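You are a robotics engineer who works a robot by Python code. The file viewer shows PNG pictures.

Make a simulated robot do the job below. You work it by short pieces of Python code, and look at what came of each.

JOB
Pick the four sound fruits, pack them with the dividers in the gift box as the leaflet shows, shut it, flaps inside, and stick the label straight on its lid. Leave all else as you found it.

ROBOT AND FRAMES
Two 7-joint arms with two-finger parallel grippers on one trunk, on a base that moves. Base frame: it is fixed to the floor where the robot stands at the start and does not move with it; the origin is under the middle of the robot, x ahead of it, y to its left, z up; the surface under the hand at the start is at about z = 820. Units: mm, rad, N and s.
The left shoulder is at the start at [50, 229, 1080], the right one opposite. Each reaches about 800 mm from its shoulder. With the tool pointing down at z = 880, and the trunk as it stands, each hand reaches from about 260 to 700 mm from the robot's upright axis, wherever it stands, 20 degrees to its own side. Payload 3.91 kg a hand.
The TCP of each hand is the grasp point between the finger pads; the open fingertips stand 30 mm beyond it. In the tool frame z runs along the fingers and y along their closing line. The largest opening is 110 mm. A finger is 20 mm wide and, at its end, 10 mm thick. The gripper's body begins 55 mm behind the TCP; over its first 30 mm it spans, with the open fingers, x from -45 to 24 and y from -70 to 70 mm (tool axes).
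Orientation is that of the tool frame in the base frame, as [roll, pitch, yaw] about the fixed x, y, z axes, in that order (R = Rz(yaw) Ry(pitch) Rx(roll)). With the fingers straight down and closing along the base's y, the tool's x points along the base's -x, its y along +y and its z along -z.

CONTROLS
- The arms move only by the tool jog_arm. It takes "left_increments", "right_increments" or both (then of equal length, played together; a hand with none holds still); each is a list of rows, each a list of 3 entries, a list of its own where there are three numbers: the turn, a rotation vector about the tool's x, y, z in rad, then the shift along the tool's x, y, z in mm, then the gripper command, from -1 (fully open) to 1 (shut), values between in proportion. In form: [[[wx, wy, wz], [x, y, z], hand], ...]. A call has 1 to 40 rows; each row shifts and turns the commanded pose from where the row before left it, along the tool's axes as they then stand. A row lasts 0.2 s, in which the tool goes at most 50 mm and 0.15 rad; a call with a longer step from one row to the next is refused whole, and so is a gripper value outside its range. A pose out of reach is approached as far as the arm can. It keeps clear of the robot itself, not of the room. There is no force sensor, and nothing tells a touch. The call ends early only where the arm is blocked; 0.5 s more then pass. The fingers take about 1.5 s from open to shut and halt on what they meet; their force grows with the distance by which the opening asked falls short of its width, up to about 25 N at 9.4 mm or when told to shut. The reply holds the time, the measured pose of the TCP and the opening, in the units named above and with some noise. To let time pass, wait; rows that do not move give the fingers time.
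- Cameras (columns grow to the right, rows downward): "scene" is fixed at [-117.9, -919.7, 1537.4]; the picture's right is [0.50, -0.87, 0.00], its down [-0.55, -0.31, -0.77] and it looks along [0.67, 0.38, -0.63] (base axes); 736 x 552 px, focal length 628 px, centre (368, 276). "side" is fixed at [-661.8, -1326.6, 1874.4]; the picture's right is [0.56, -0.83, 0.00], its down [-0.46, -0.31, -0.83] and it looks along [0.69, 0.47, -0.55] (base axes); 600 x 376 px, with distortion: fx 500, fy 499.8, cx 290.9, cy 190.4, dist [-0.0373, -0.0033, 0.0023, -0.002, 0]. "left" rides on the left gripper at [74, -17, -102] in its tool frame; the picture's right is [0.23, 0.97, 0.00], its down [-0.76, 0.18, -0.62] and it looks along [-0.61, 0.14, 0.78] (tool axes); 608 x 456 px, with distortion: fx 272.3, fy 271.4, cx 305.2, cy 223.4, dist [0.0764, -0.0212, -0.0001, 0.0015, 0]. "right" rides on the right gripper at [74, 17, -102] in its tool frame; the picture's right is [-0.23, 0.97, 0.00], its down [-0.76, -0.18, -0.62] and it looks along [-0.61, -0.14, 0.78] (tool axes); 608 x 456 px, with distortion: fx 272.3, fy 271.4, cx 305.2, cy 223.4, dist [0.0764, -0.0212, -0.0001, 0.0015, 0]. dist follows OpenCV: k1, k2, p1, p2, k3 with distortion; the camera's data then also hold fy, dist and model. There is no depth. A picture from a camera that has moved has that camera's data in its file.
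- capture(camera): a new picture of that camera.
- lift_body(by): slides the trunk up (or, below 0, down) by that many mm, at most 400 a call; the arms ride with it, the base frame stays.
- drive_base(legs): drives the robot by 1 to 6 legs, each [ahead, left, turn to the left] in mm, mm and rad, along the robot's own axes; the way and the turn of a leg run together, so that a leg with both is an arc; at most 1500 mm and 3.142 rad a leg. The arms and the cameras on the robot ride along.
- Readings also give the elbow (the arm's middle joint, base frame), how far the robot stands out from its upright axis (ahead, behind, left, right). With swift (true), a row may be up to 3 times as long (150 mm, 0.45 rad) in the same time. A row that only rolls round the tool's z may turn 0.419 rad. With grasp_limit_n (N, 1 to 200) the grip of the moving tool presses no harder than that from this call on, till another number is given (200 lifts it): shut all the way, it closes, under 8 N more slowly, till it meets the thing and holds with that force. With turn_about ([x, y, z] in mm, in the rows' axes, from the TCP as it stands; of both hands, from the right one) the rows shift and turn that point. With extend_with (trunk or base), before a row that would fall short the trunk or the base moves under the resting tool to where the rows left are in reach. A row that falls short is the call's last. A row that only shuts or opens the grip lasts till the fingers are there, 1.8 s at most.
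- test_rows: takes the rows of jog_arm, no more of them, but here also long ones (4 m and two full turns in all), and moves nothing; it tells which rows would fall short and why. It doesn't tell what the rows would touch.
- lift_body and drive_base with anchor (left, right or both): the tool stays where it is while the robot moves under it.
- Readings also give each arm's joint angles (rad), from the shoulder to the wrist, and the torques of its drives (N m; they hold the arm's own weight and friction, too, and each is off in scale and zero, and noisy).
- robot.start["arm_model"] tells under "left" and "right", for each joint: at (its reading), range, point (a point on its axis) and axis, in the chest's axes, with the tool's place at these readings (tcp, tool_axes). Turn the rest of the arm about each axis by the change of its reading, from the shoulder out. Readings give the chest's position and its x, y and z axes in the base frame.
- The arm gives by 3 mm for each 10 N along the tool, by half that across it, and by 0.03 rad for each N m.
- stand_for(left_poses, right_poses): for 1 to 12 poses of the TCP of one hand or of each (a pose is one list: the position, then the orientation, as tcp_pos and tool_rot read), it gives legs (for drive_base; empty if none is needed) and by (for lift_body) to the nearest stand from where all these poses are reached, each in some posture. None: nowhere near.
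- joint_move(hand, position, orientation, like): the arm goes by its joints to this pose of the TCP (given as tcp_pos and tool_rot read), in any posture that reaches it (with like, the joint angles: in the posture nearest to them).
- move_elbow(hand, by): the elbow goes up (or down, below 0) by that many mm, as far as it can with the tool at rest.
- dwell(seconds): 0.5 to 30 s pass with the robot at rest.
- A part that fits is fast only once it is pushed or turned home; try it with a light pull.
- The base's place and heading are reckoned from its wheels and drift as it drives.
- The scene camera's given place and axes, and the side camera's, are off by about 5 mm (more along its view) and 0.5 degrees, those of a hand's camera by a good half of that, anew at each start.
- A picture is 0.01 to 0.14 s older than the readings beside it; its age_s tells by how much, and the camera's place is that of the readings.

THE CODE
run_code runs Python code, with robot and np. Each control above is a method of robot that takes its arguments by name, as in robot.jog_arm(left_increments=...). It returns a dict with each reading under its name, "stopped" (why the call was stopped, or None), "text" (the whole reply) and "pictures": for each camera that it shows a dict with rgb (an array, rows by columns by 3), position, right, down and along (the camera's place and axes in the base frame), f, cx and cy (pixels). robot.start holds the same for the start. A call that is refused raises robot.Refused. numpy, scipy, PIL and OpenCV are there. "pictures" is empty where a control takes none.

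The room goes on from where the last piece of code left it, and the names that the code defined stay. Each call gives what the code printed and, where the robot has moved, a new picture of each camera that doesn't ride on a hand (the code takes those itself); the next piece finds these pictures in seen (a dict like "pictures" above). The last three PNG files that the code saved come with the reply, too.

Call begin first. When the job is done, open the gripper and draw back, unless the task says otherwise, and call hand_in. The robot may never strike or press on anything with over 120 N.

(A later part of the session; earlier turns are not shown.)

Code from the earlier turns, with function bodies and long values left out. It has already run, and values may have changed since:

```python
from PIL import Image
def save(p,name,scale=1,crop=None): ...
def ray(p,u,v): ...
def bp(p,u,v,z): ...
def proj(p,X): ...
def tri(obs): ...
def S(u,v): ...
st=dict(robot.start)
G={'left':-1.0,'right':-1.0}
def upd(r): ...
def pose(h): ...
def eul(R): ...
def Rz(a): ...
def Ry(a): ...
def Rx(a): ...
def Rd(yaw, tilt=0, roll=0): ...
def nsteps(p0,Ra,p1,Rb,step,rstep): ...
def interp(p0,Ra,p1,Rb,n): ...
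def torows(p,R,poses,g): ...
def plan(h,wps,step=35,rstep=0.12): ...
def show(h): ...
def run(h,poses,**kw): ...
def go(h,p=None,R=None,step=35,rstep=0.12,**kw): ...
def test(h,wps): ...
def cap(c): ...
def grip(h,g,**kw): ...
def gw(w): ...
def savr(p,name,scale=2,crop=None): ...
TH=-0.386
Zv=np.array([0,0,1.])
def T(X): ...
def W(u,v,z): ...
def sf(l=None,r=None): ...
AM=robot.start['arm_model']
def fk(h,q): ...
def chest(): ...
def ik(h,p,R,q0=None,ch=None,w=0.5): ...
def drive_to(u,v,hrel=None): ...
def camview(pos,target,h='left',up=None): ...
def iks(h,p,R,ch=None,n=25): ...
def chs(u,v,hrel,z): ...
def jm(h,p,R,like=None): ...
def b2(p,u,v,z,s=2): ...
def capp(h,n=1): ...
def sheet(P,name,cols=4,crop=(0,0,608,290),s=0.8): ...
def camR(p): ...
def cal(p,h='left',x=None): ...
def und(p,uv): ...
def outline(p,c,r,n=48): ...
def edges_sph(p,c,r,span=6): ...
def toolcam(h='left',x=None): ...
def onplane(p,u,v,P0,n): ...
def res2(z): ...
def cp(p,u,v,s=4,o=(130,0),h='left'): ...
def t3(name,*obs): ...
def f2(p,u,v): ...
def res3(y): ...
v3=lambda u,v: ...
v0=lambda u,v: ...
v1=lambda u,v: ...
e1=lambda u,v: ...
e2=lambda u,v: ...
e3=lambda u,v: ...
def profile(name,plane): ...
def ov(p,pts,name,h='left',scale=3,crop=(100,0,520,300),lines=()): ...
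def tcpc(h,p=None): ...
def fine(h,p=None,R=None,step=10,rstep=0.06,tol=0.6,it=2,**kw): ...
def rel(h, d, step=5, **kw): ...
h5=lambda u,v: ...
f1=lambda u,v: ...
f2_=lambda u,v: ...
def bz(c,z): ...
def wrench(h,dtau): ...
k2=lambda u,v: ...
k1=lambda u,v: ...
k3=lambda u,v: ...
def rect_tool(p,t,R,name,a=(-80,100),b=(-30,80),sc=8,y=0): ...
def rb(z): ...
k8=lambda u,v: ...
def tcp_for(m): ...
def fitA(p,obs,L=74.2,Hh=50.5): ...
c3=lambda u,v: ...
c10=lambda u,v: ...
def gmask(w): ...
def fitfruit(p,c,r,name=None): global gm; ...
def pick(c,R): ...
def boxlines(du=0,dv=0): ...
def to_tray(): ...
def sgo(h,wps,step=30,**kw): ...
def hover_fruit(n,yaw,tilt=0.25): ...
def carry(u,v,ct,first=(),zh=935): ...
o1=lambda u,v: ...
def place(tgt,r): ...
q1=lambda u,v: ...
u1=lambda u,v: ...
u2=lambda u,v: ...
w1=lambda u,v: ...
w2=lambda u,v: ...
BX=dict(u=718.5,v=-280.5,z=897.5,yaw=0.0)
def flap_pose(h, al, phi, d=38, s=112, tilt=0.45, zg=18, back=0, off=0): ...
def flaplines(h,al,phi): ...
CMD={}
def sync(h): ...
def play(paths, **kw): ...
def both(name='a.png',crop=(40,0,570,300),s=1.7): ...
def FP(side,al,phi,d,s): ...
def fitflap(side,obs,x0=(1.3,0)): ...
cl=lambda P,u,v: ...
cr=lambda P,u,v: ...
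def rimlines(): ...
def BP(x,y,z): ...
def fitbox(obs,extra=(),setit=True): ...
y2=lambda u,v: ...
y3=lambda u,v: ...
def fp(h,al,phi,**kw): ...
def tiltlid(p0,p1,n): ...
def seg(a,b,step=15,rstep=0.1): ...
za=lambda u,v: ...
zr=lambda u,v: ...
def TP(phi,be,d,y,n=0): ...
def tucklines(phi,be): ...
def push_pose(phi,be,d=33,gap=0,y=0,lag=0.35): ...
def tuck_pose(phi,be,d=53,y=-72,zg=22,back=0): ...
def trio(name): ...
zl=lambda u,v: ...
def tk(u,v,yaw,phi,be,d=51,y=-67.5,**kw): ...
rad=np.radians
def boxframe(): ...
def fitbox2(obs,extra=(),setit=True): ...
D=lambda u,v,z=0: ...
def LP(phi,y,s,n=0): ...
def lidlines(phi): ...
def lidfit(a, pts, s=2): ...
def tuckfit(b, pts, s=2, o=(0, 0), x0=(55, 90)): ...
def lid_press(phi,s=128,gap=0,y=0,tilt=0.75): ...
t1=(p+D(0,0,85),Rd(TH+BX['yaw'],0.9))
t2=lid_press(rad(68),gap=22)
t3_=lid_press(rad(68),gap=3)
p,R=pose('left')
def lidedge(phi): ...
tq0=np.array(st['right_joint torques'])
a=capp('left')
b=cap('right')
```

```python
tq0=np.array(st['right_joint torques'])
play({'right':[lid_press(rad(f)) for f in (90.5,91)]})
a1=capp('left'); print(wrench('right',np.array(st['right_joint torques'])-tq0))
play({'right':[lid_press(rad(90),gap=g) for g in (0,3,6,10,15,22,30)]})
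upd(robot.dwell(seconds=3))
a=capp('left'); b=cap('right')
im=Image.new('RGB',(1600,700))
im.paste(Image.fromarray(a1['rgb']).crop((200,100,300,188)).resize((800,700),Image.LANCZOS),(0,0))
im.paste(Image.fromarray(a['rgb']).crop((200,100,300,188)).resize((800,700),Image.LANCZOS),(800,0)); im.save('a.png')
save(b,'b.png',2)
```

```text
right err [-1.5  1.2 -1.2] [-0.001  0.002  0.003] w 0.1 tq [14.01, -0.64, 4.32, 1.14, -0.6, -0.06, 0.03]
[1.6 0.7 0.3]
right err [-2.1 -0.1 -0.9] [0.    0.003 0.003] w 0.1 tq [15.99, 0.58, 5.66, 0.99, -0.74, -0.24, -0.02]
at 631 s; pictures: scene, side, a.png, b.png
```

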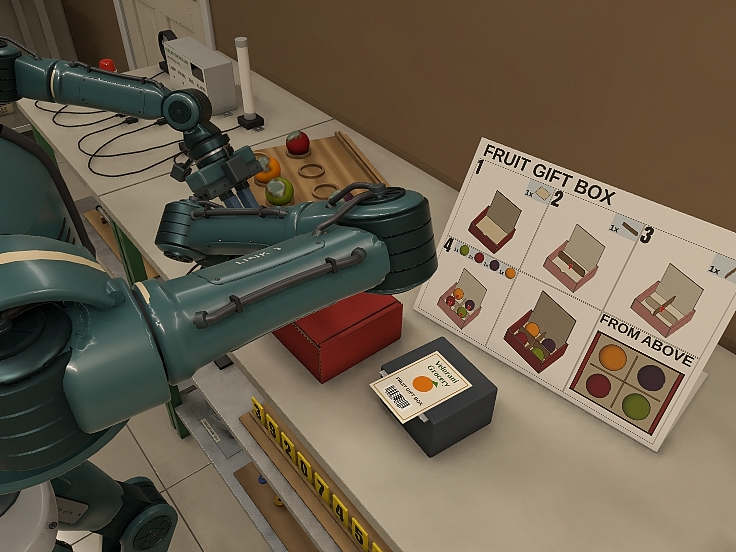

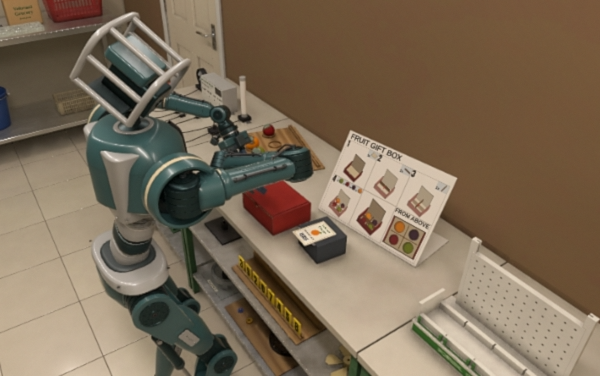

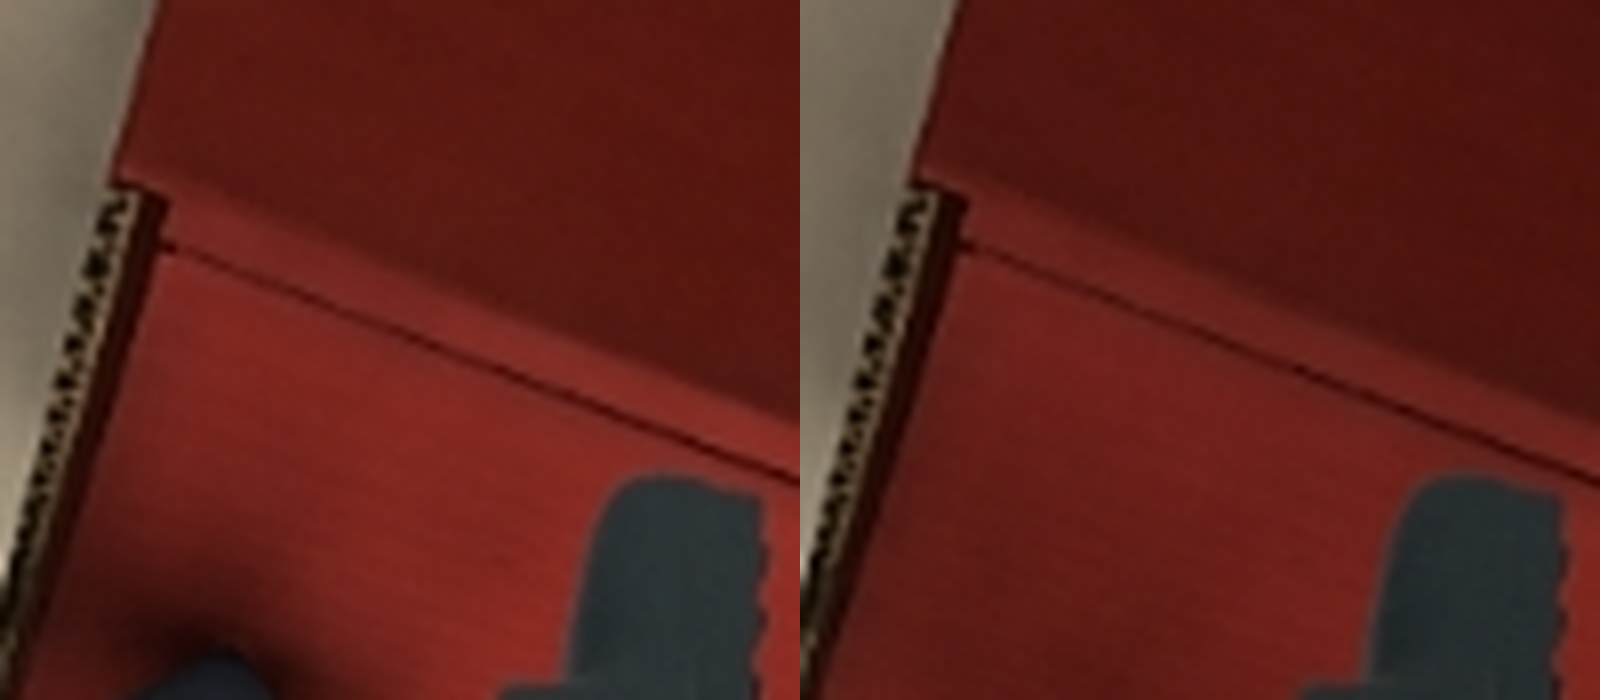

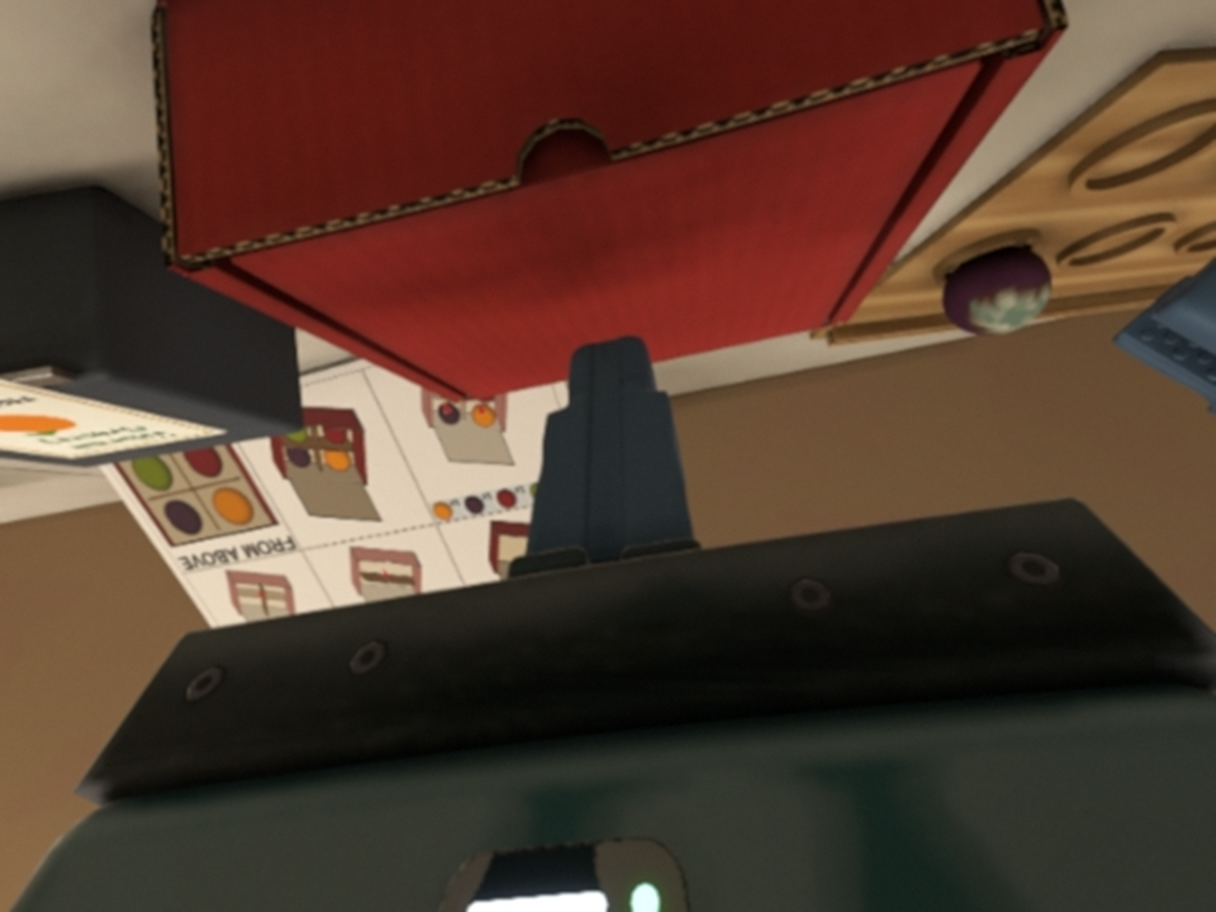

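```python
def Rh(yaw,pitch=0.,up=1):
    # fingers level, heading yaw (table), nose down by pitch, closing line vertical; up=1: tool y up (camera on the left)
    z=np.array([1.,0,0]); y=np.array([0,0,float(up)]); R=np.stack([np.cross(y,z),y,z],1)
    return Rz(TH+yaw)@Ry(pitch)@R
p,R=pose('right')
sgo('right',[(p+D(10,0,50),R),(W(600,-420,1020),R)])
drive_to(95,-335)
show('right'); show('left')
for up in (1,-1):
    print(up,test('right',[(W(490,-470,1000),Rh(-0.04,0.5,up)),(W(500,-505,900),Rh(-0.08,0,up)),(W(567,-508,895),Rh(-0.08,0,up)),(W(540,-505,960),Rh(-0.08,0,up)),(W(572,-277,950),Rh(0,0.14,up)),(W(572,-277,912),Rh(0,0.14,up)),(W(520,-277,920),Rh(0,0.14,up))]))
print(st["right joints allow a turn about the tool's z of"])
```

```text
base T [  97.1 -339.2    0. ] 0.024
right pos [ 318.7 -617.1 1023. ] z [ 0.633 -0.254 -0.731] y [0.375 0.927 0.003] w 0.1 q [ 1.77  0.68 -1.93  2.34  0.76 -1.43  1.83] chest 1200.8
left pos [ 439.9 -343.4  961.8] z [-0.07  -0.565 -0.822] y [ 0.993 -0.122 -0.   ] w 13.7 q [ 1.38  1.07 -1.6   1.91  1.76 -0.89 -0.62] chest 1200.8
1 right hand would fall short: row 2, 3, 5 (row 2: joint 7 at its end (1 is at the shoulder); short by 5.0 mm and 0.035 rad; another posture of the arm reaches the last pose; with extend_with the robot looks for a place from which the rows are in reach)
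-1 every row is in reach
[2.618, -5.411]
at 634 s; pictures: scene, side
```

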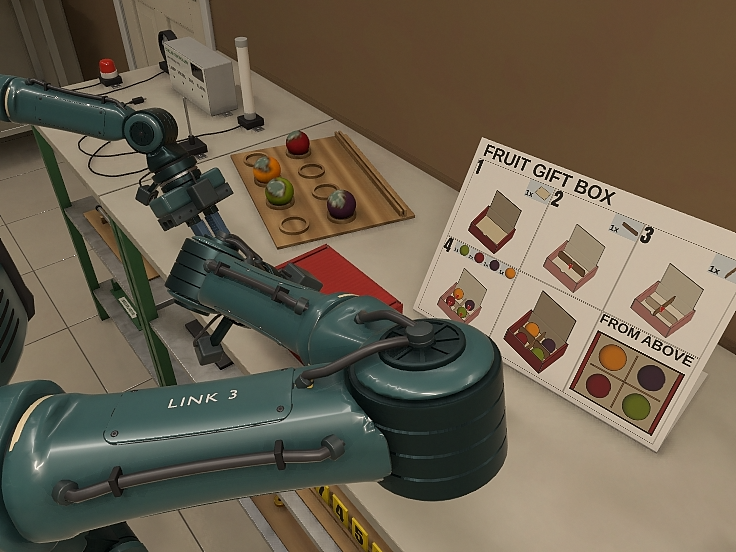

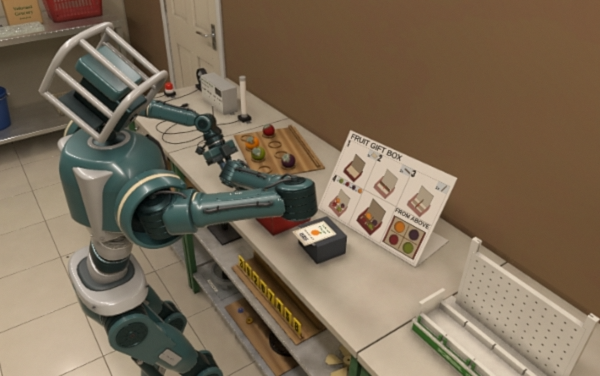

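```python
G['right']=gw(30)
sgo('right',[(W(490,-480,1000),Rh(-0.04,0.5,-1)),(W(500,-505,930),Rh(-0.08,0.1,-1))])
show('right'); print(T(st['right_elbow']))
sgo('left',[(W(560,-200,1030),Rd(TH-1.1,0.4)),(W(620,-420,1020),Rd(TH-1.0,0.25))])
a=capp('left'); b=cap('right')
save(a,'a.png',3,(100,0,520,300)); save(b,'b.png',3,(100,0,520,300))
show('left')
```

```text
off by [ 2.7  3.6 -1.4] 0.051
right pos [ 275.8 -652.5  928.6] z [ 0.873 -0.474 -0.112] y [-0.081  0.084 -0.993] w 30.0 q [ 1.32  0.54 -2.4   2.21 -0.42 -2.    0.7 ] chest 1198.4
[ 415.1 -707.9 1117.1]
left pos [ 415.6 -623.6 1018.6] z [ 0.046 -0.239 -0.97 ] y [0.983 0.184 0.002] w 13.7 q [ 1.62  0.01 -1.63  1.17  1.6  -1.29  0.14] chest 1199.5
at 642 s; pictures: scene, side, a.png, b.png
```

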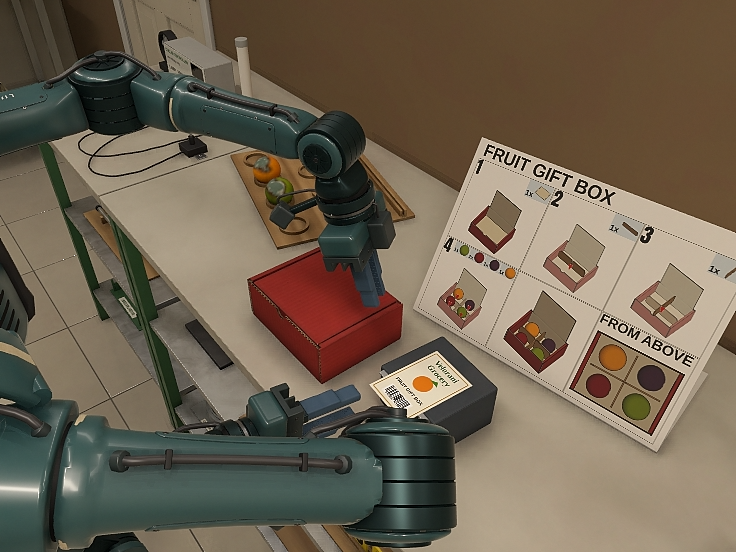

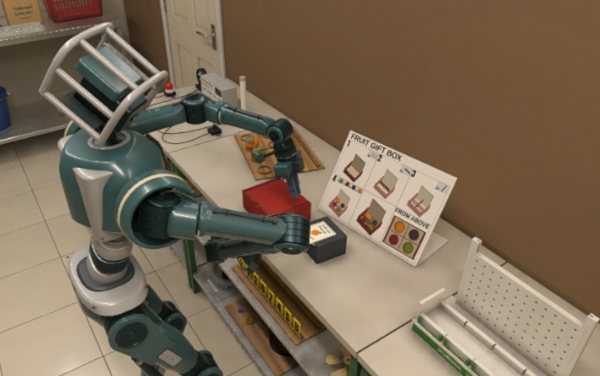

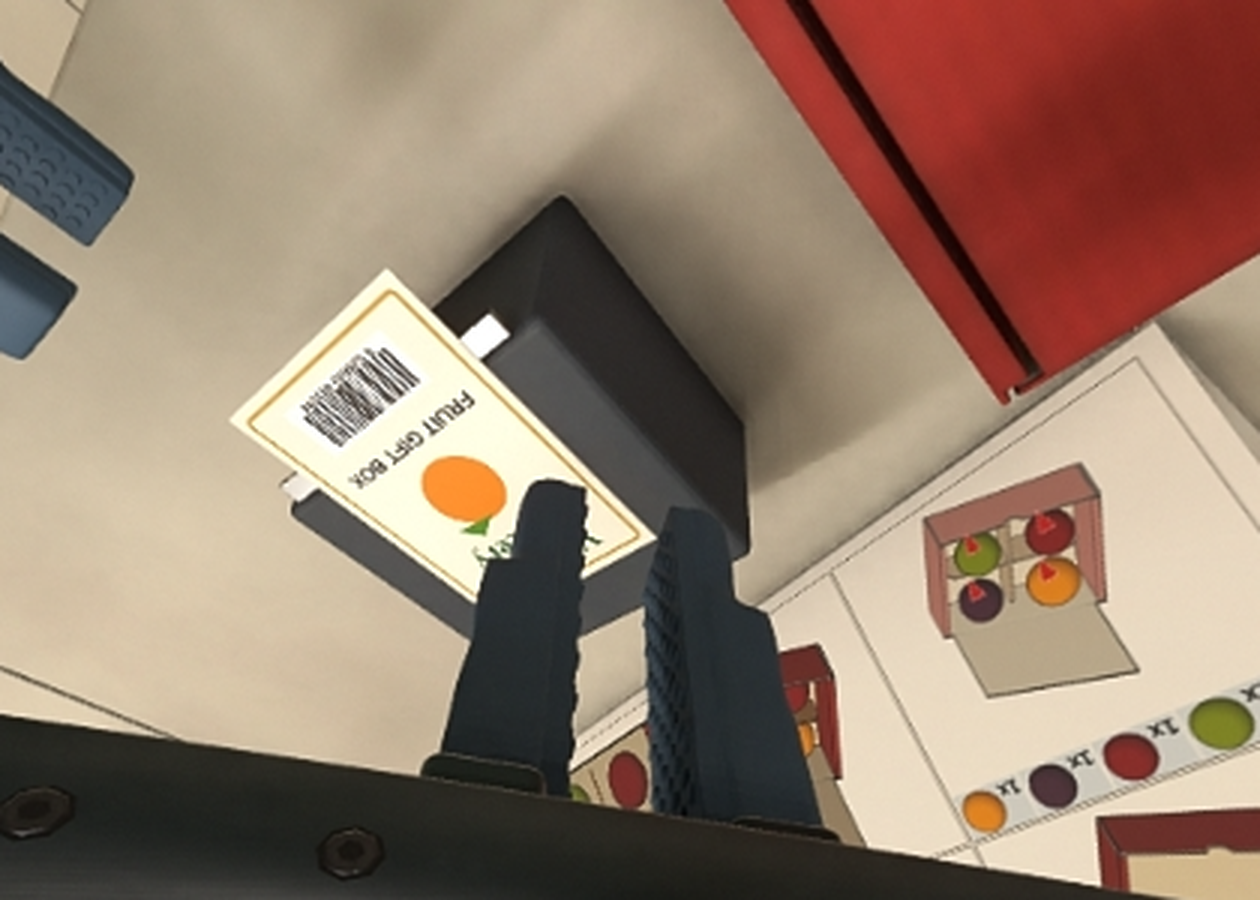

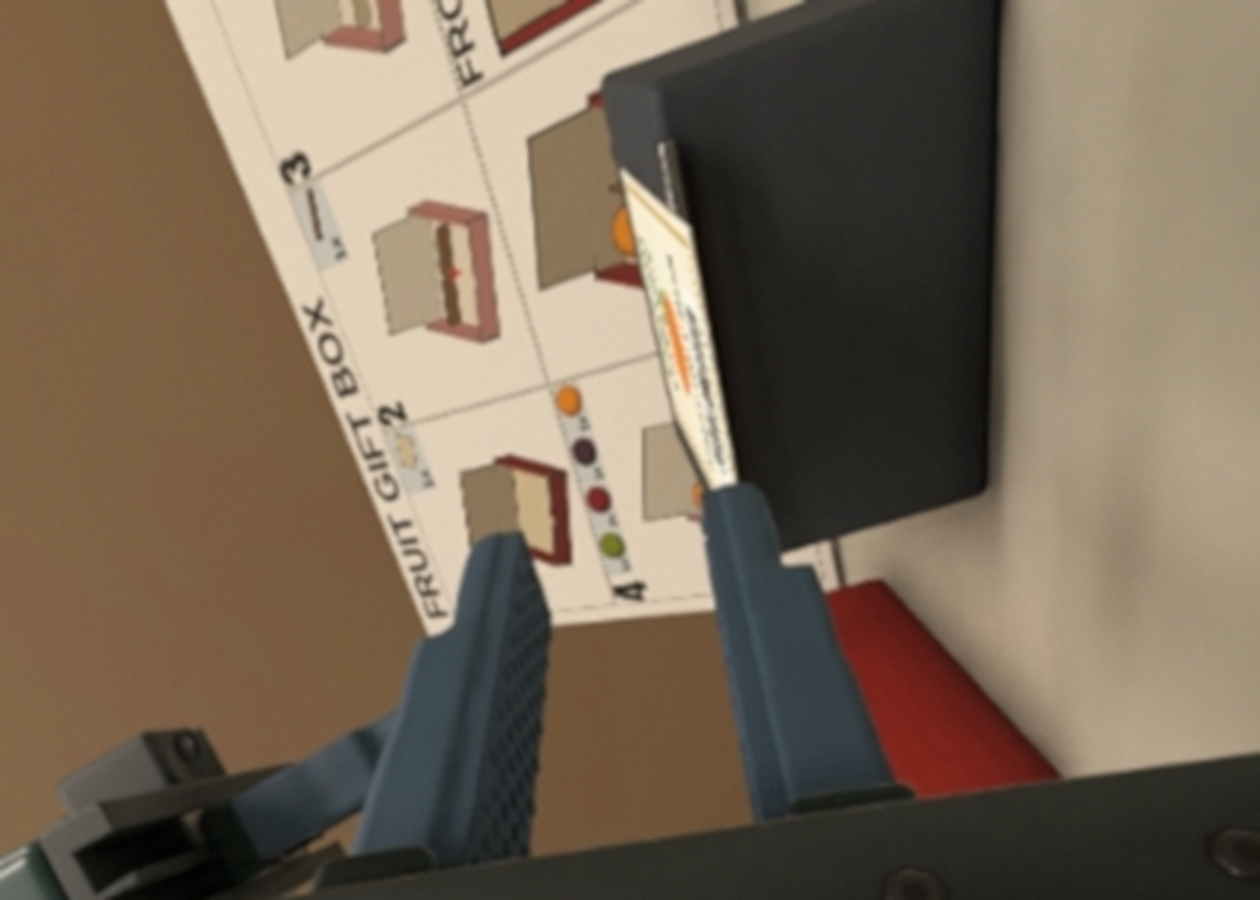

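```python
a1,b1=a,b
sgo('left',[(W(690,-440,1010),Rd(TH-1.0,0.25))]) if 'every' in test('left',[(W(690,-440,1010),Rd(TH-1.0,0.25))]) else sgo('left',[(W(670,-440,1000),Rd(TH-1.0,0.4))])
a2=capp('left'); save(a2,'a.png',4,(70,50,370,270)); save(a1,'b.png',4,(130,50,430,270))
print(np.round(AM['right']['range'],2)); print(st['text'][-900:])
```

```text
off by [1.7 0.5 2.7] 0.002
[[-1.15  2.97]
 [-0.4   2.57]
 [-2.57  2.57]
 [ 0.03  2.51]
 [-2.86  2.86]
 [-2.01  2.01]
 [-3.    3.  ]]
t: 0.0
left_tcp_pos: [449.2, -25.0, 1018.3]
left_tool_rot: [-3.141, 0.0, -3.141]
left_grip_width: 110.1
left_joint angles: [1.785, 0.141, -1.44, 1.408, -1.384, 1.761, -1.841]
left_joint torques: [13.27, 1.1, 5.6, -2.54, 0.06, -0.07, 0.01]
left_elbow: [353.5, 254.9, 1147.7]
right_tcp_pos: [361.4, -379.5, 1016.4]
right_tool_rot: [3.141, -0.001, -3.141]
right_grip_width: 109.9
right_joint angles: [-0.148, 2.011, 0.302, 1.981, 2.023, -1.517, 0.497]
right_joint torques: [8.55, 8.99, 5.09, -2.48, -0.05, 0.0, 0.01]
right_elbow: [90.2, -509.5, 1215.1]
trunk travel left (down, up): [-300.0, 203.0]
robot x, y, heading: [-0.7, 0.4, 0.004]
stands out: [495.0, 295.0, 313.0, 579.0]
chest position: [-0.3, -0.3, 1080.0]
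chest axes: [[1.0, 0.0, 0.0], [0.0, 1.0, 0.0], [0.0, 0.0, 1.0]]
at 644 s; pictures: scene, side, a.png, b.png
```

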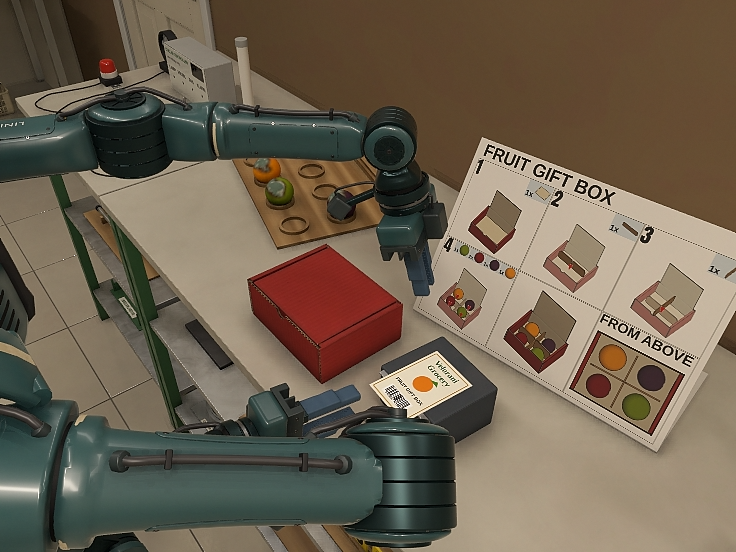

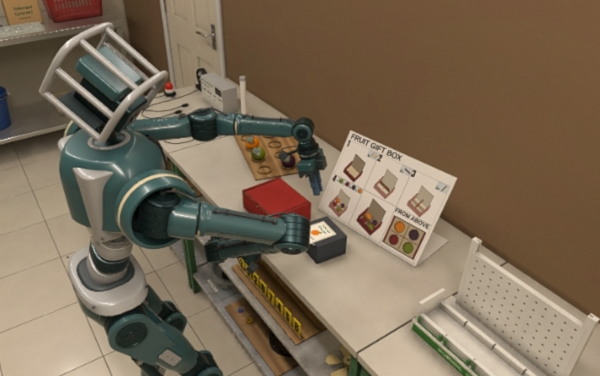

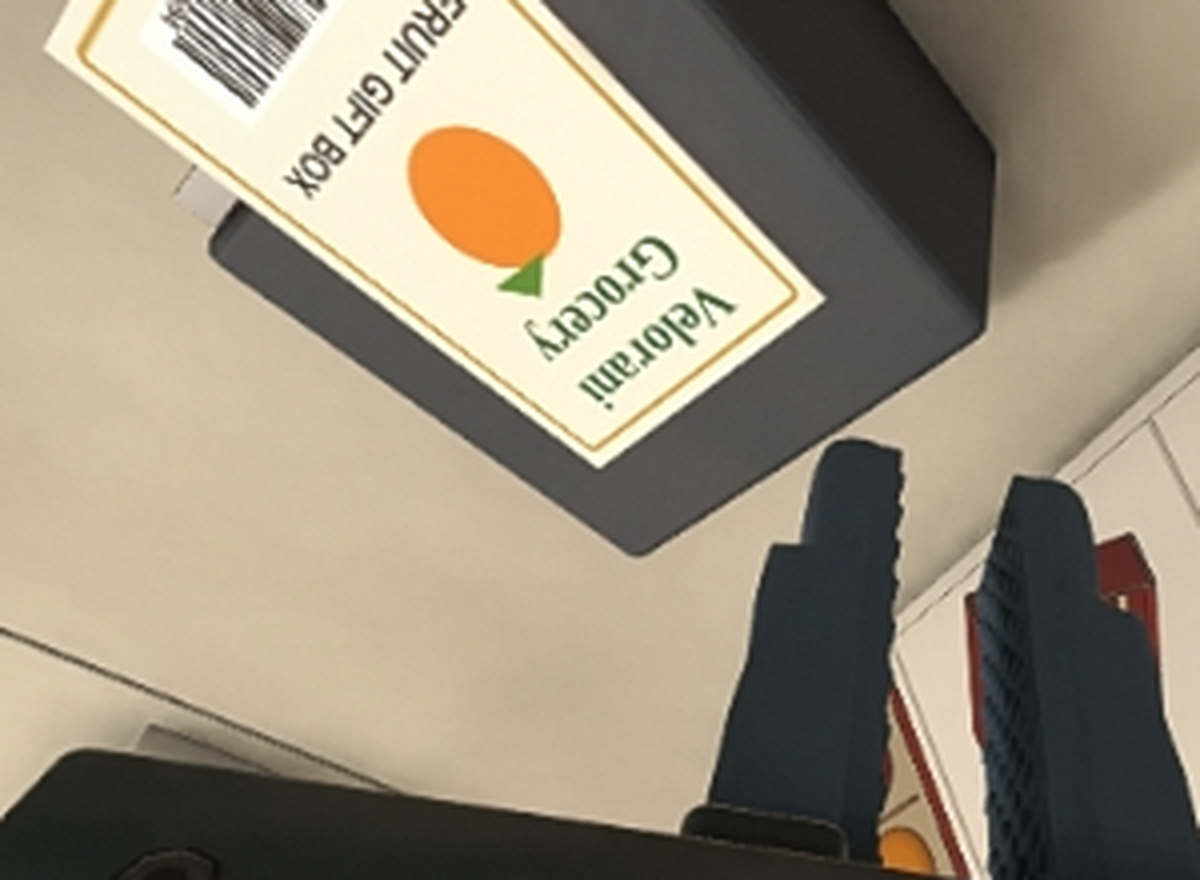

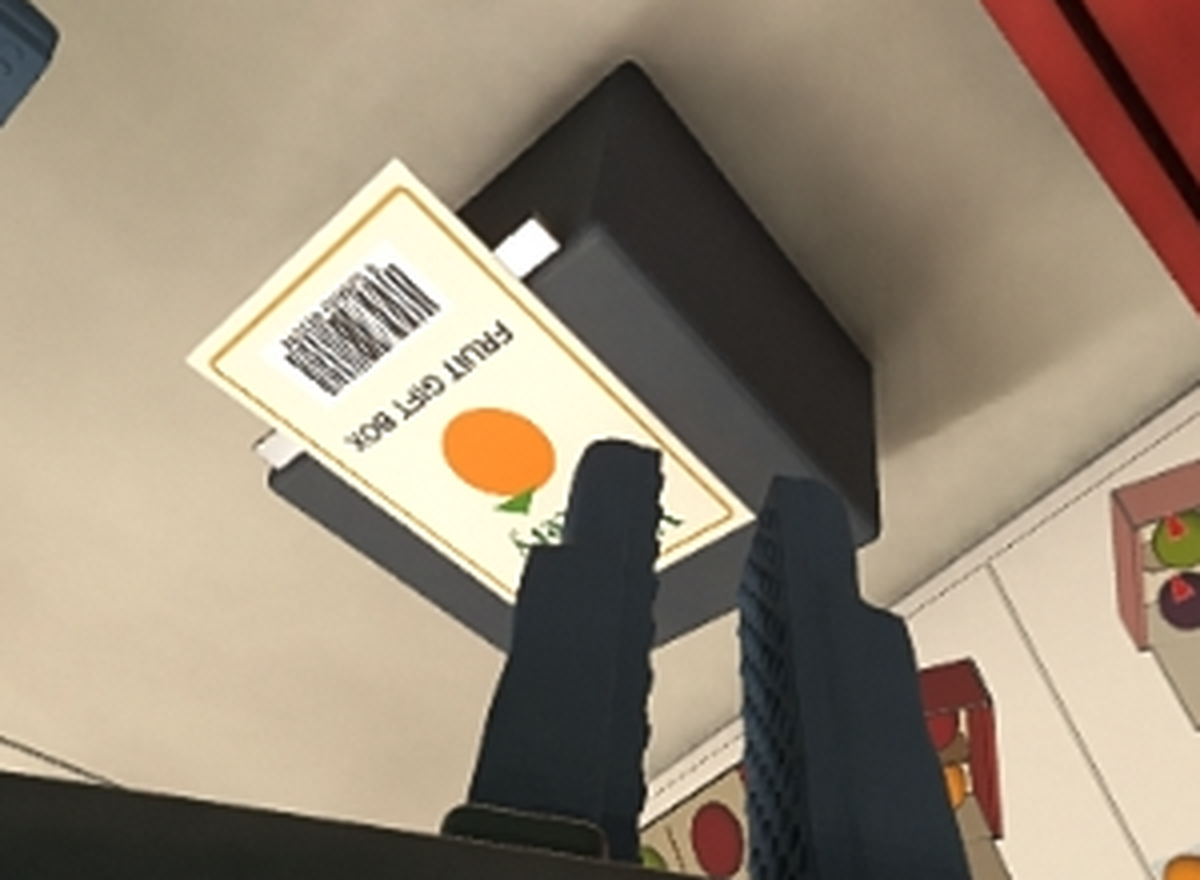

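```python
o1=(130,50); o2=(70,50); o=(100,0)
FR=t3('FR',cp(a1,186,359,4,o1),cp(a2,44,48,4,o2)); t3('FR+r',cp(a1,186,359,4,o1),cp(a2,44,48,4,o2),cp(b1,692,225,3,o,'right'))
BL=t3('BL',cp(a1,755,517,4,o1),cp(a2,826,298,4,o2))
BR=t3('BR',cp(a2,599,469,4,o2),cp(b1,622,168,3,o,'right'))
t3('bar R',cp(a1,255,449,4,o1),cp(a2,174,197,4,o2),cp(b1,662,141,3,o,'right'))
for z in (890,892,894):
    print(z,'FL',bz(cp(a1,396,156,4,o1),z),'FR',bz(cp(a1,186,359,4,o1),z),'BL',bz(cp(a2,826,298,4,o2),z),'BR',bz(cp(a2,599,469,4,o2),z),'barL',bz(cp(a1,535,217,4,o1),z))
c0,C0=chest()
for du,dv,dz in [(0,0,0),(-70,0,0),(-70,0,-80),(-100,0,-100),(-70,30,-120)]:
    ch=(c0+D(du,dv,dz),C0)
    for nm,p_,R_ in [('pre',W(510,-505,895),Rh(-0.08,0,-1)),('grasp',W(567,-508,895),Rh(-0.08,0,-1)),('place',W(572,-277,912),Rh(0,0.14,-1)),('out',W(530,-277,918),Rh(0,0.14,-1))]:
        q,e,pts=ik('right',p_,R_,q0=[0.5,0.5,-1.5,2.0,-0.3,-0.8,0.7],ch=ch,w=2)
        print((du,dv,dz),nm,q.round(2),round(e,1),'elbow',T(pts[3]))
    q,e,pts=ik('left',W(680,-277,920),Rd(TH-0.5,0.6),ch=ch); print('   left',q.round(2),round(e,1))
```

```text
FR T [ 571.7 -546.9  894.4] [0.5, 0.5]
FR+r T [ 571.7 -545.8  894.7] [1.1, 0.3, 1.2]
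BL T [ 692.1 -481.1  895.9] [0.5, 0.5]
BR T [ 685.1 -555.9  895.6] [0.4, 0.4]
bar R T [ 594.9 -559.8  893.9] [0.8, 0.2, 0.7]
890 FL [ 579.2 -474.2  890. ] FR [ 572.1 -551.8  890. ] BL [ 694.1 -484.   890. ] BR [ 687.  -561.8  890. ] barL [ 605.3 -463.6  890. ]
892 FL [ 579. -473.  892.] FR [ 571.9 -549.9  892. ] BL [ 693.4 -482.8  892. ] BR [ 686.3 -559.9  892. ] barL [ 604.8 -462.5  892. ]
894 FL [ 578.7 -471.8  894. ] FR [ 571.7 -548.   894. ] BL [ 692.8 -481.6  894. ] BR [ 685.7 -558.   894. ] barL [ 604.3 -461.4  894. ]
(0, 0, 0) pre [ 0.48  0.78 -1.53  2.02 -1.06 -1.49  0.27] 0.0 elbow [ 264.1 -768.6  992.6]
(0, 0, 0) grasp [ 0.59  0.75 -1.5   1.9  -0.96 -1.39  0.31] 0.0 elbow [ 289.4 -760.3 1000.4]
(0, 0, 0) place [ 0.77  0.11 -1.59  1.6  -0.67 -1.55  0.07] 0.0 elbow [ 365.6 -574.9  975.8]
(0, 0, 0) out [ 0.71  0.11 -1.61  1.71 -0.73 -1.64  0.02] 0.0 elbow [ 351.3 -577.   963. ]
   left [ 1.24  0.45 -1.48  1.47  0.95 -0.97  0.61] 0.0
(-70, 0, 0) pre [ 0.61  0.73 -1.49  1.87 -0.94 -1.37  0.32] 0.0 elbow [ 226.5 -755.2 1000.6]
(-70, 0, 0) grasp [ 0.71  0.68 -1.48  1.7  -0.86 -1.25  0.36] 0.0 elbow [ 251.7 -741.3 1008.2]
(-70, 0, 0) place [ 0.87  0.08 -1.57  1.39 -0.57 -1.38  0.14] 0.0 elbow [ 317.7 -564.   999.2]
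(-70, 0, 0) out [ 0.82  0.1  -1.58  1.54 -0.62 -1.49  0.09] 0.0 elbow [ 306.9 -572.6  987.2]
   left [ 1.34  0.28 -1.59  1.07  1.21 -0.83  0.37] 0.0
(-70, 0, -80) pre [ 0.69  0.81 -1.42  2.1  -0.79 -1.4   0.13] 0.0 elbow [ 234.1 -773.3  945.8]
(-70, 0, -80) grasp [ 0.79  0.76 -1.41  1.93 -0.7  -1.29  0.17] 0.0 elbow [ 257.5 -761.8  955.2]
(-70, 0, -80) place [ 0.99  0.11 -1.51  1.58 -0.43 -1.48 -0.01] 0.0 elbow [ 341.1 -574.4  951. ]
(-70, 0, -80) out [ 0.95  0.12 -1.53  1.72 -0.48 -1.6  -0.05] 0.0 elbow [ 333.5 -577.6  939.9]
   left [ 1.48  0.32 -1.55  1.16  1.28 -0.96  0.38] 0.0
(-100, 0, -100) pre [ 0.78  0.8  -1.4   2.06 -0.69 -1.36  0.1 ] 0.0 elbow [ 220.3 -770.1  937.6]
(-100, 0, -100) grasp [ 0.87  0.74 -1.4   1.88 -0.62 -1.24  0.15] 0.0 elbow [ 243.  -756.7  947. ]
(-100, 0, -100) place [ 1.06  0.1  -1.49  1.52 -0.36 -1.42 -0.01] 0.0 elbow [ 322.6 -571.2  950.2]
(-100, 0, -100) out [ 1.03  0.12 -1.5   1.67 -0.4  -1.55 -0.05] 0.0 elbow [ 316.6 -576.6  940. ]
   left [ 1.53  0.23 -1.56  0.95  1.4  -0.96  0.24] 0.0
(-70, 30, -120) pre [ 0.74  0.94 -1.37  2.22 -0.69 -1.37  0.09] 0.0 elbow [ 223.5 -771.6  935.2]
(-70, 30, -120) grasp [ 0.84  0.88 -1.36  2.04 -0.61 -1.25  0.12] 0.0 elbow [ 246.6 -759.5  941.1]
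(-70, 30, -120) place [ 1.06  0.21 -1.48  1.74 -0.35 -1.53 -0.06] 0.0 elbow [ 350.2 -575.8  930.9]
(-70, 30, -120) out [ 1.02  0.22 -1.49  1.88 -0.39 -1.65 -0.1 ] 0.0 elbow [ 344.4 -576.8  921. ]
   left [ 1.55  0.25 -1.55  1.12  1.32 -1.02  0.41] 0.0
at 644 s; pictures: none, as the robot has not moved
```

```python
sgo('left',[(W(600,-420,1000),Rd(TH-1.45,0.35))])
upd(robot.move_elbow(hand='right',by=-130)); show('right'); print(T(st['right_elbow']))
LY=-0.088; LF=W(575.0,-508.8,895.2)
Rg=Rh(LY,0,-1)
def lab_grasp(depth,dz=0): return LF+(depth-29.)*Rg[:,2]+dz*Zv,Rg
G['right']=gw(20)
sgo('right',[lab_grasp(-25)],step=15)
fine('right',*lab_grasp(-15)); show('right')
a=capp('left'); b=cap('right')
save(a,'a.png',4,(130,50,430,270)); save(b,'b.png',4,(150,30,450,250))
```

```text
right pos [ 275.5 -651.7  928.8] z [ 0.873 -0.474 -0.113] y [-0.083  0.084 -0.993] w 30.0 q [ 0.4   0.79 -1.37  2.2  -0.93 -1.49  0.1 ] chest 1203.5
[ 250.1 -769.6  989.1]
fine err T [-0.6  0.4 -1.2] [-0.    -0.     0.001] k 2
right pos [ 301.6 -667.5  894.2] z [ 0.892 -0.452 -0.   ] y [ 0.     0.001 -1.   ] w 20.0 q [ 0.41  0.76 -1.39  1.97 -1.07 -1.39  0.25] chest 1203.4
at 651 s; pictures: scene, side, a.png, b.png
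```

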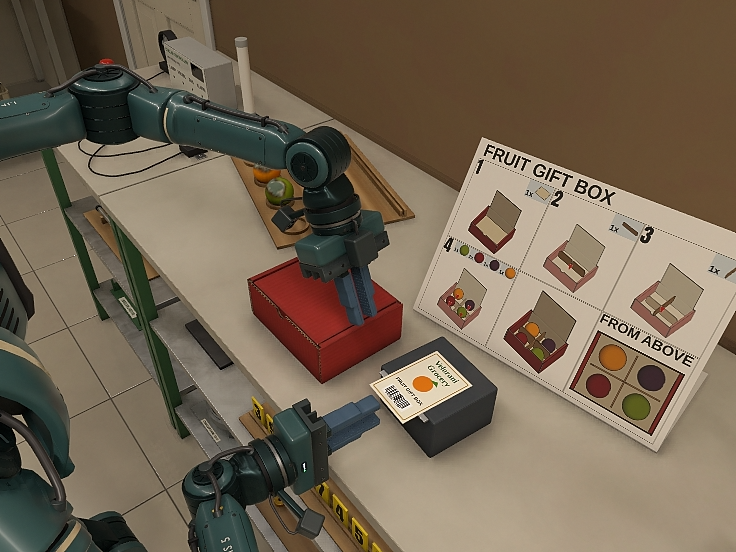

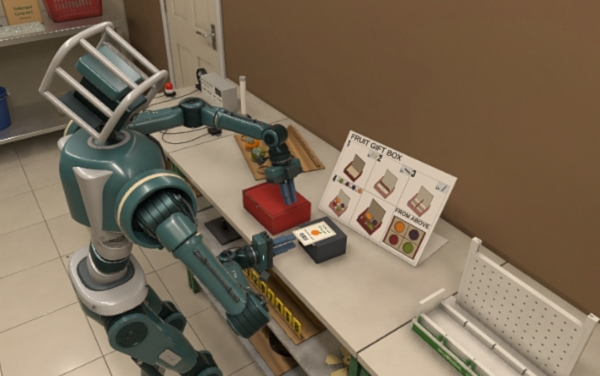

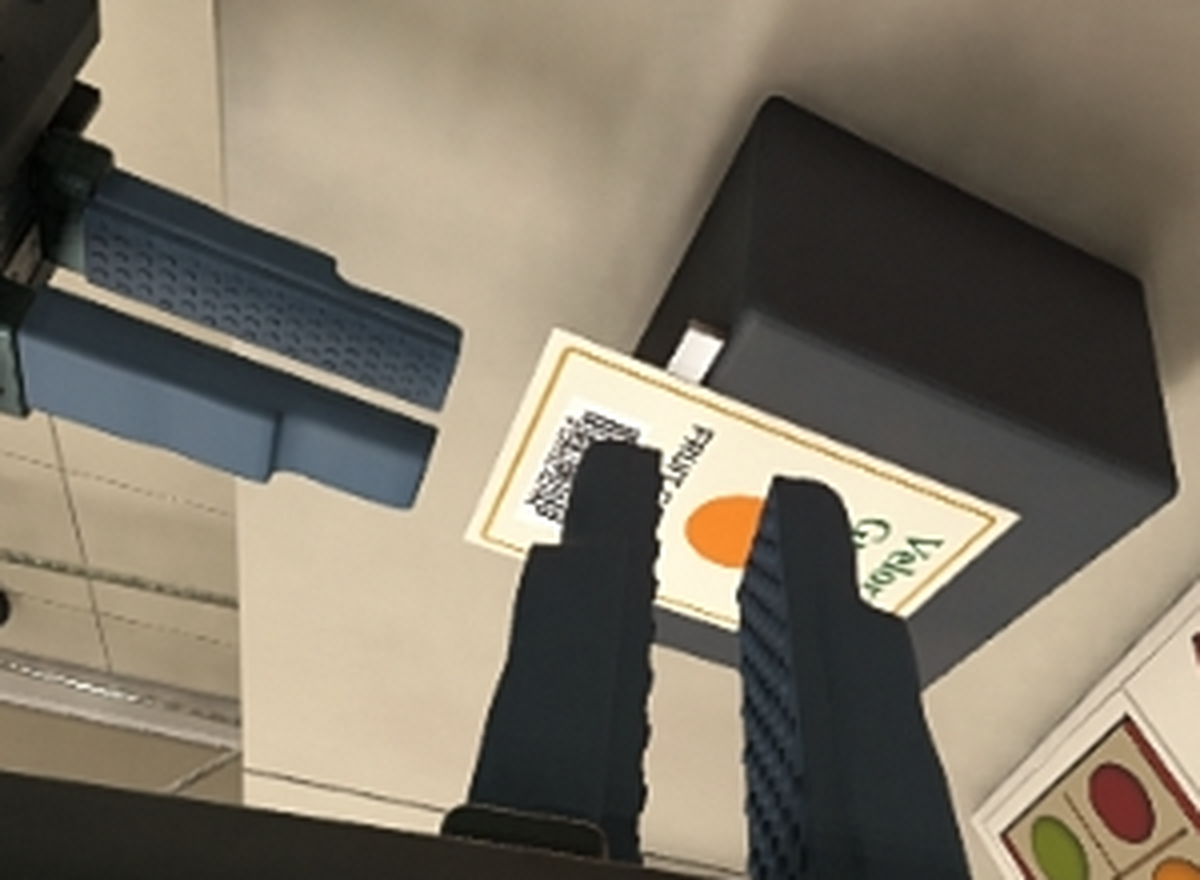

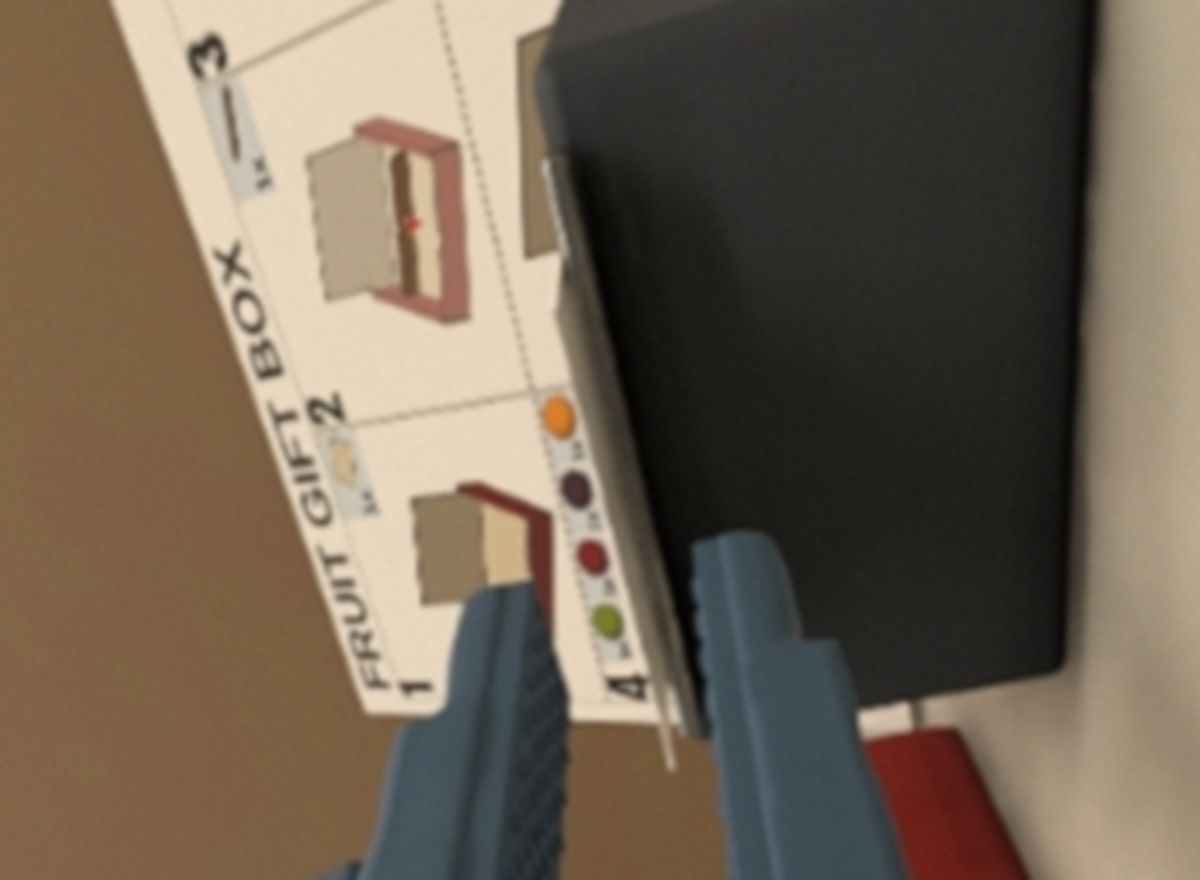

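```python
fine('right',*lab_grasp(17,0.8),step=6)
a=capp('left'); b=cap('right')
p,R=tcpc('right',b); print(T(p))
ln=[(p+R@[-38,0,12],p+R@[38,0,12])]
ov(b,[],'b.png','right',5,(210,30,450,210),lines=ln)
ov(a,[p+R@[-10,-10,29],p+R@[10,-10,29],p+R@[-10,10,29],p+R@[10,10,29]],'a.png','left',5,(170,70,410,250))
```

```text
fine err T [-0.   0.9 -0.9] [-0.001 -0.001 -0.001] k 2
[ 563.1 -506.8  895.3]
at 654 s; pictures: scene, side, b.png, a.png
```

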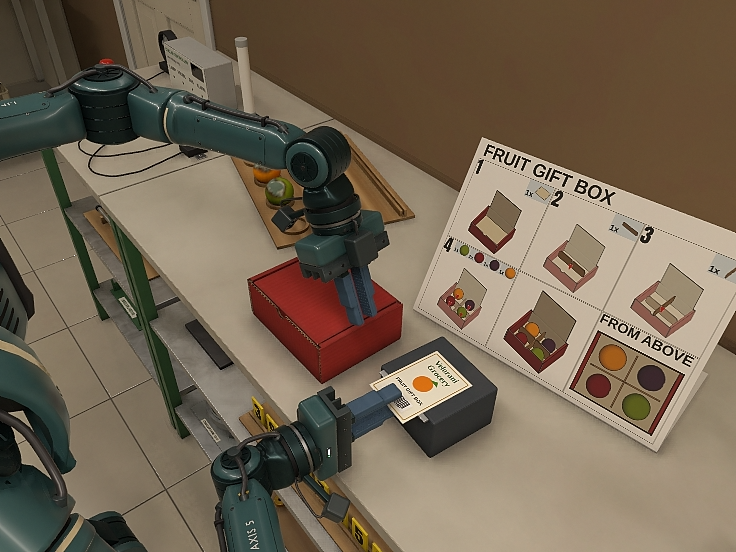

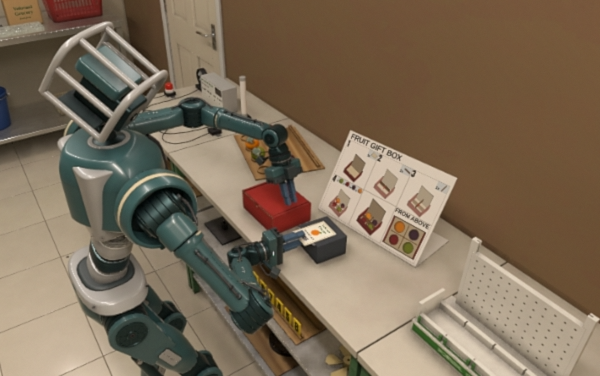

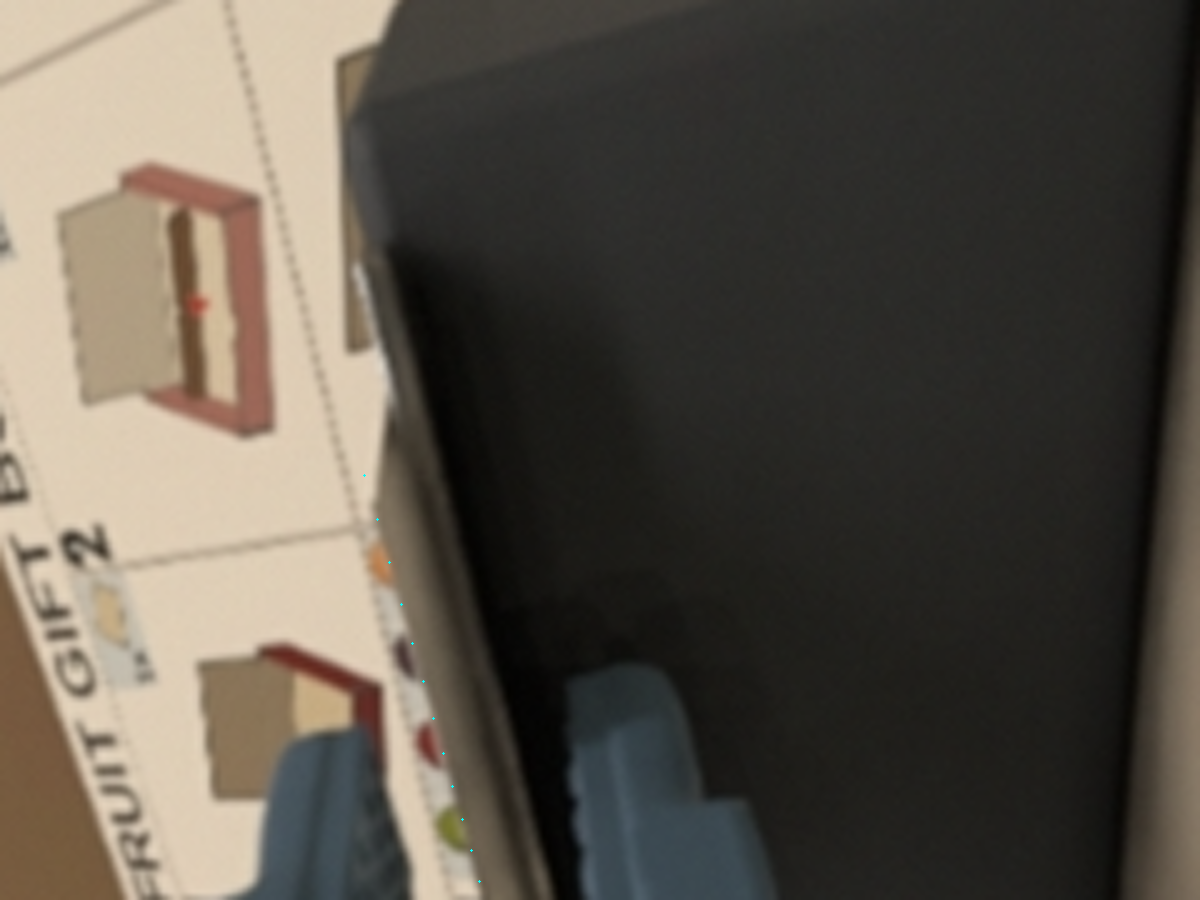

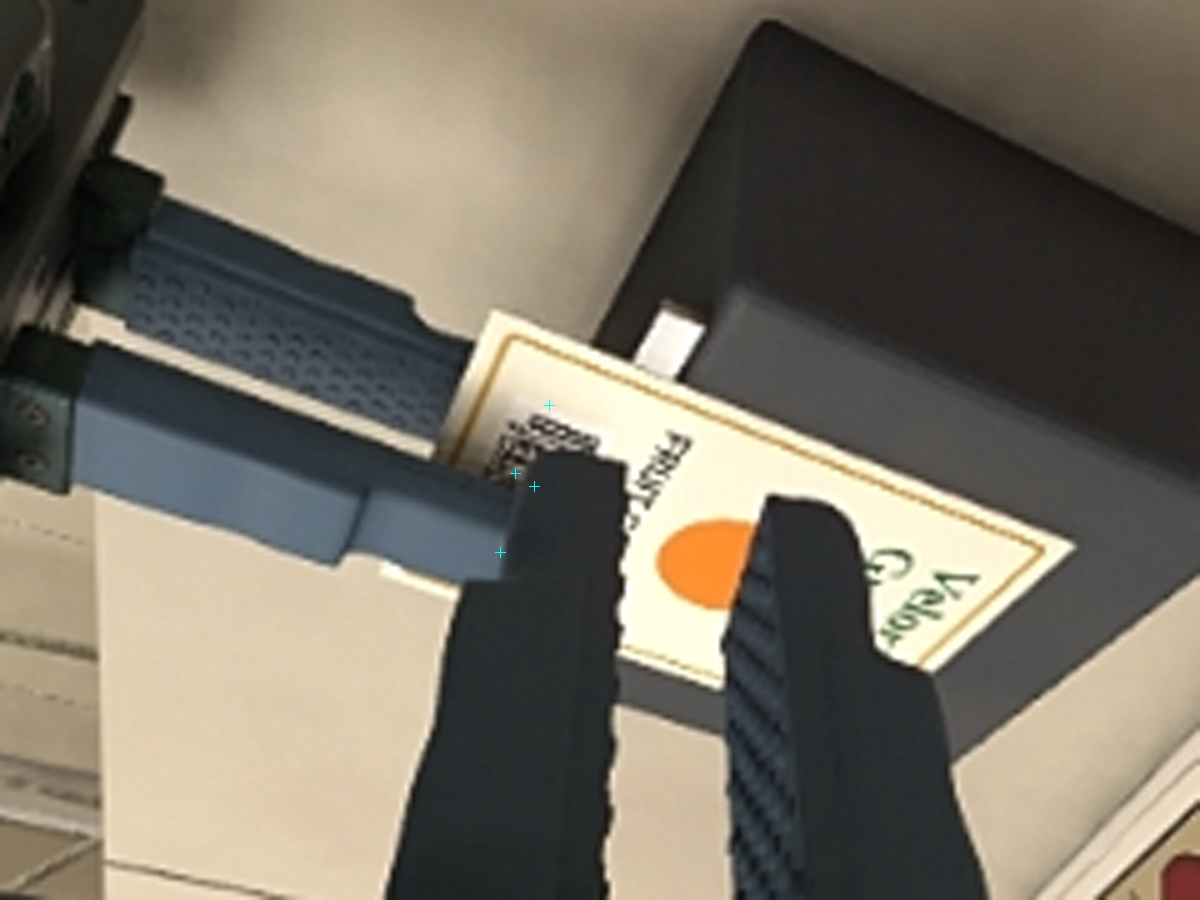

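```python
c0_=cap('scene')
grip('right',1,grasp_limit_n=200); upd(robot.dwell(seconds=0.5)); print(st['right_grip_width'])
sync('right'); p,R=CMD['right']; tq0=np.array(st['right_joint torques'])
play({'right':seg((p,R),(p-4*R[:,2]+3*Zv,R),1)})
print(wrench('right',np.array(st['right_joint torques'])-tq0))
a=capp('left'); b=cap('right'); c=cap('scene')
save(a,'a.png',5,(170,70,410,250)); save(b,'b.png',5,(210,30,450,210))
im=Image.new('RGB',(1600,750))
im.paste(Image.fromarray(c0_['rgb']).crop((350,320,510,470)).resize((800,750),Image.LANCZOS),(0,0))
im.paste(Image.fromarray(c['rgb']).crop((350,320,510,470)).resize((800,750),Image.LANCZOS),(800,0)); im.save('c.png')
```

```text
0.1
right err [ 0.3 -0.8 -0.9] [-0.002  0.001  0.001] w 0.1 tq [9.12, 3.32, 3.55, 5.69, -1.32, -0.22, 0.02]
[ 3.2  1.1 -4.2]
at 657 s; pictures: scene, side, a.png, b.png, c.png
```

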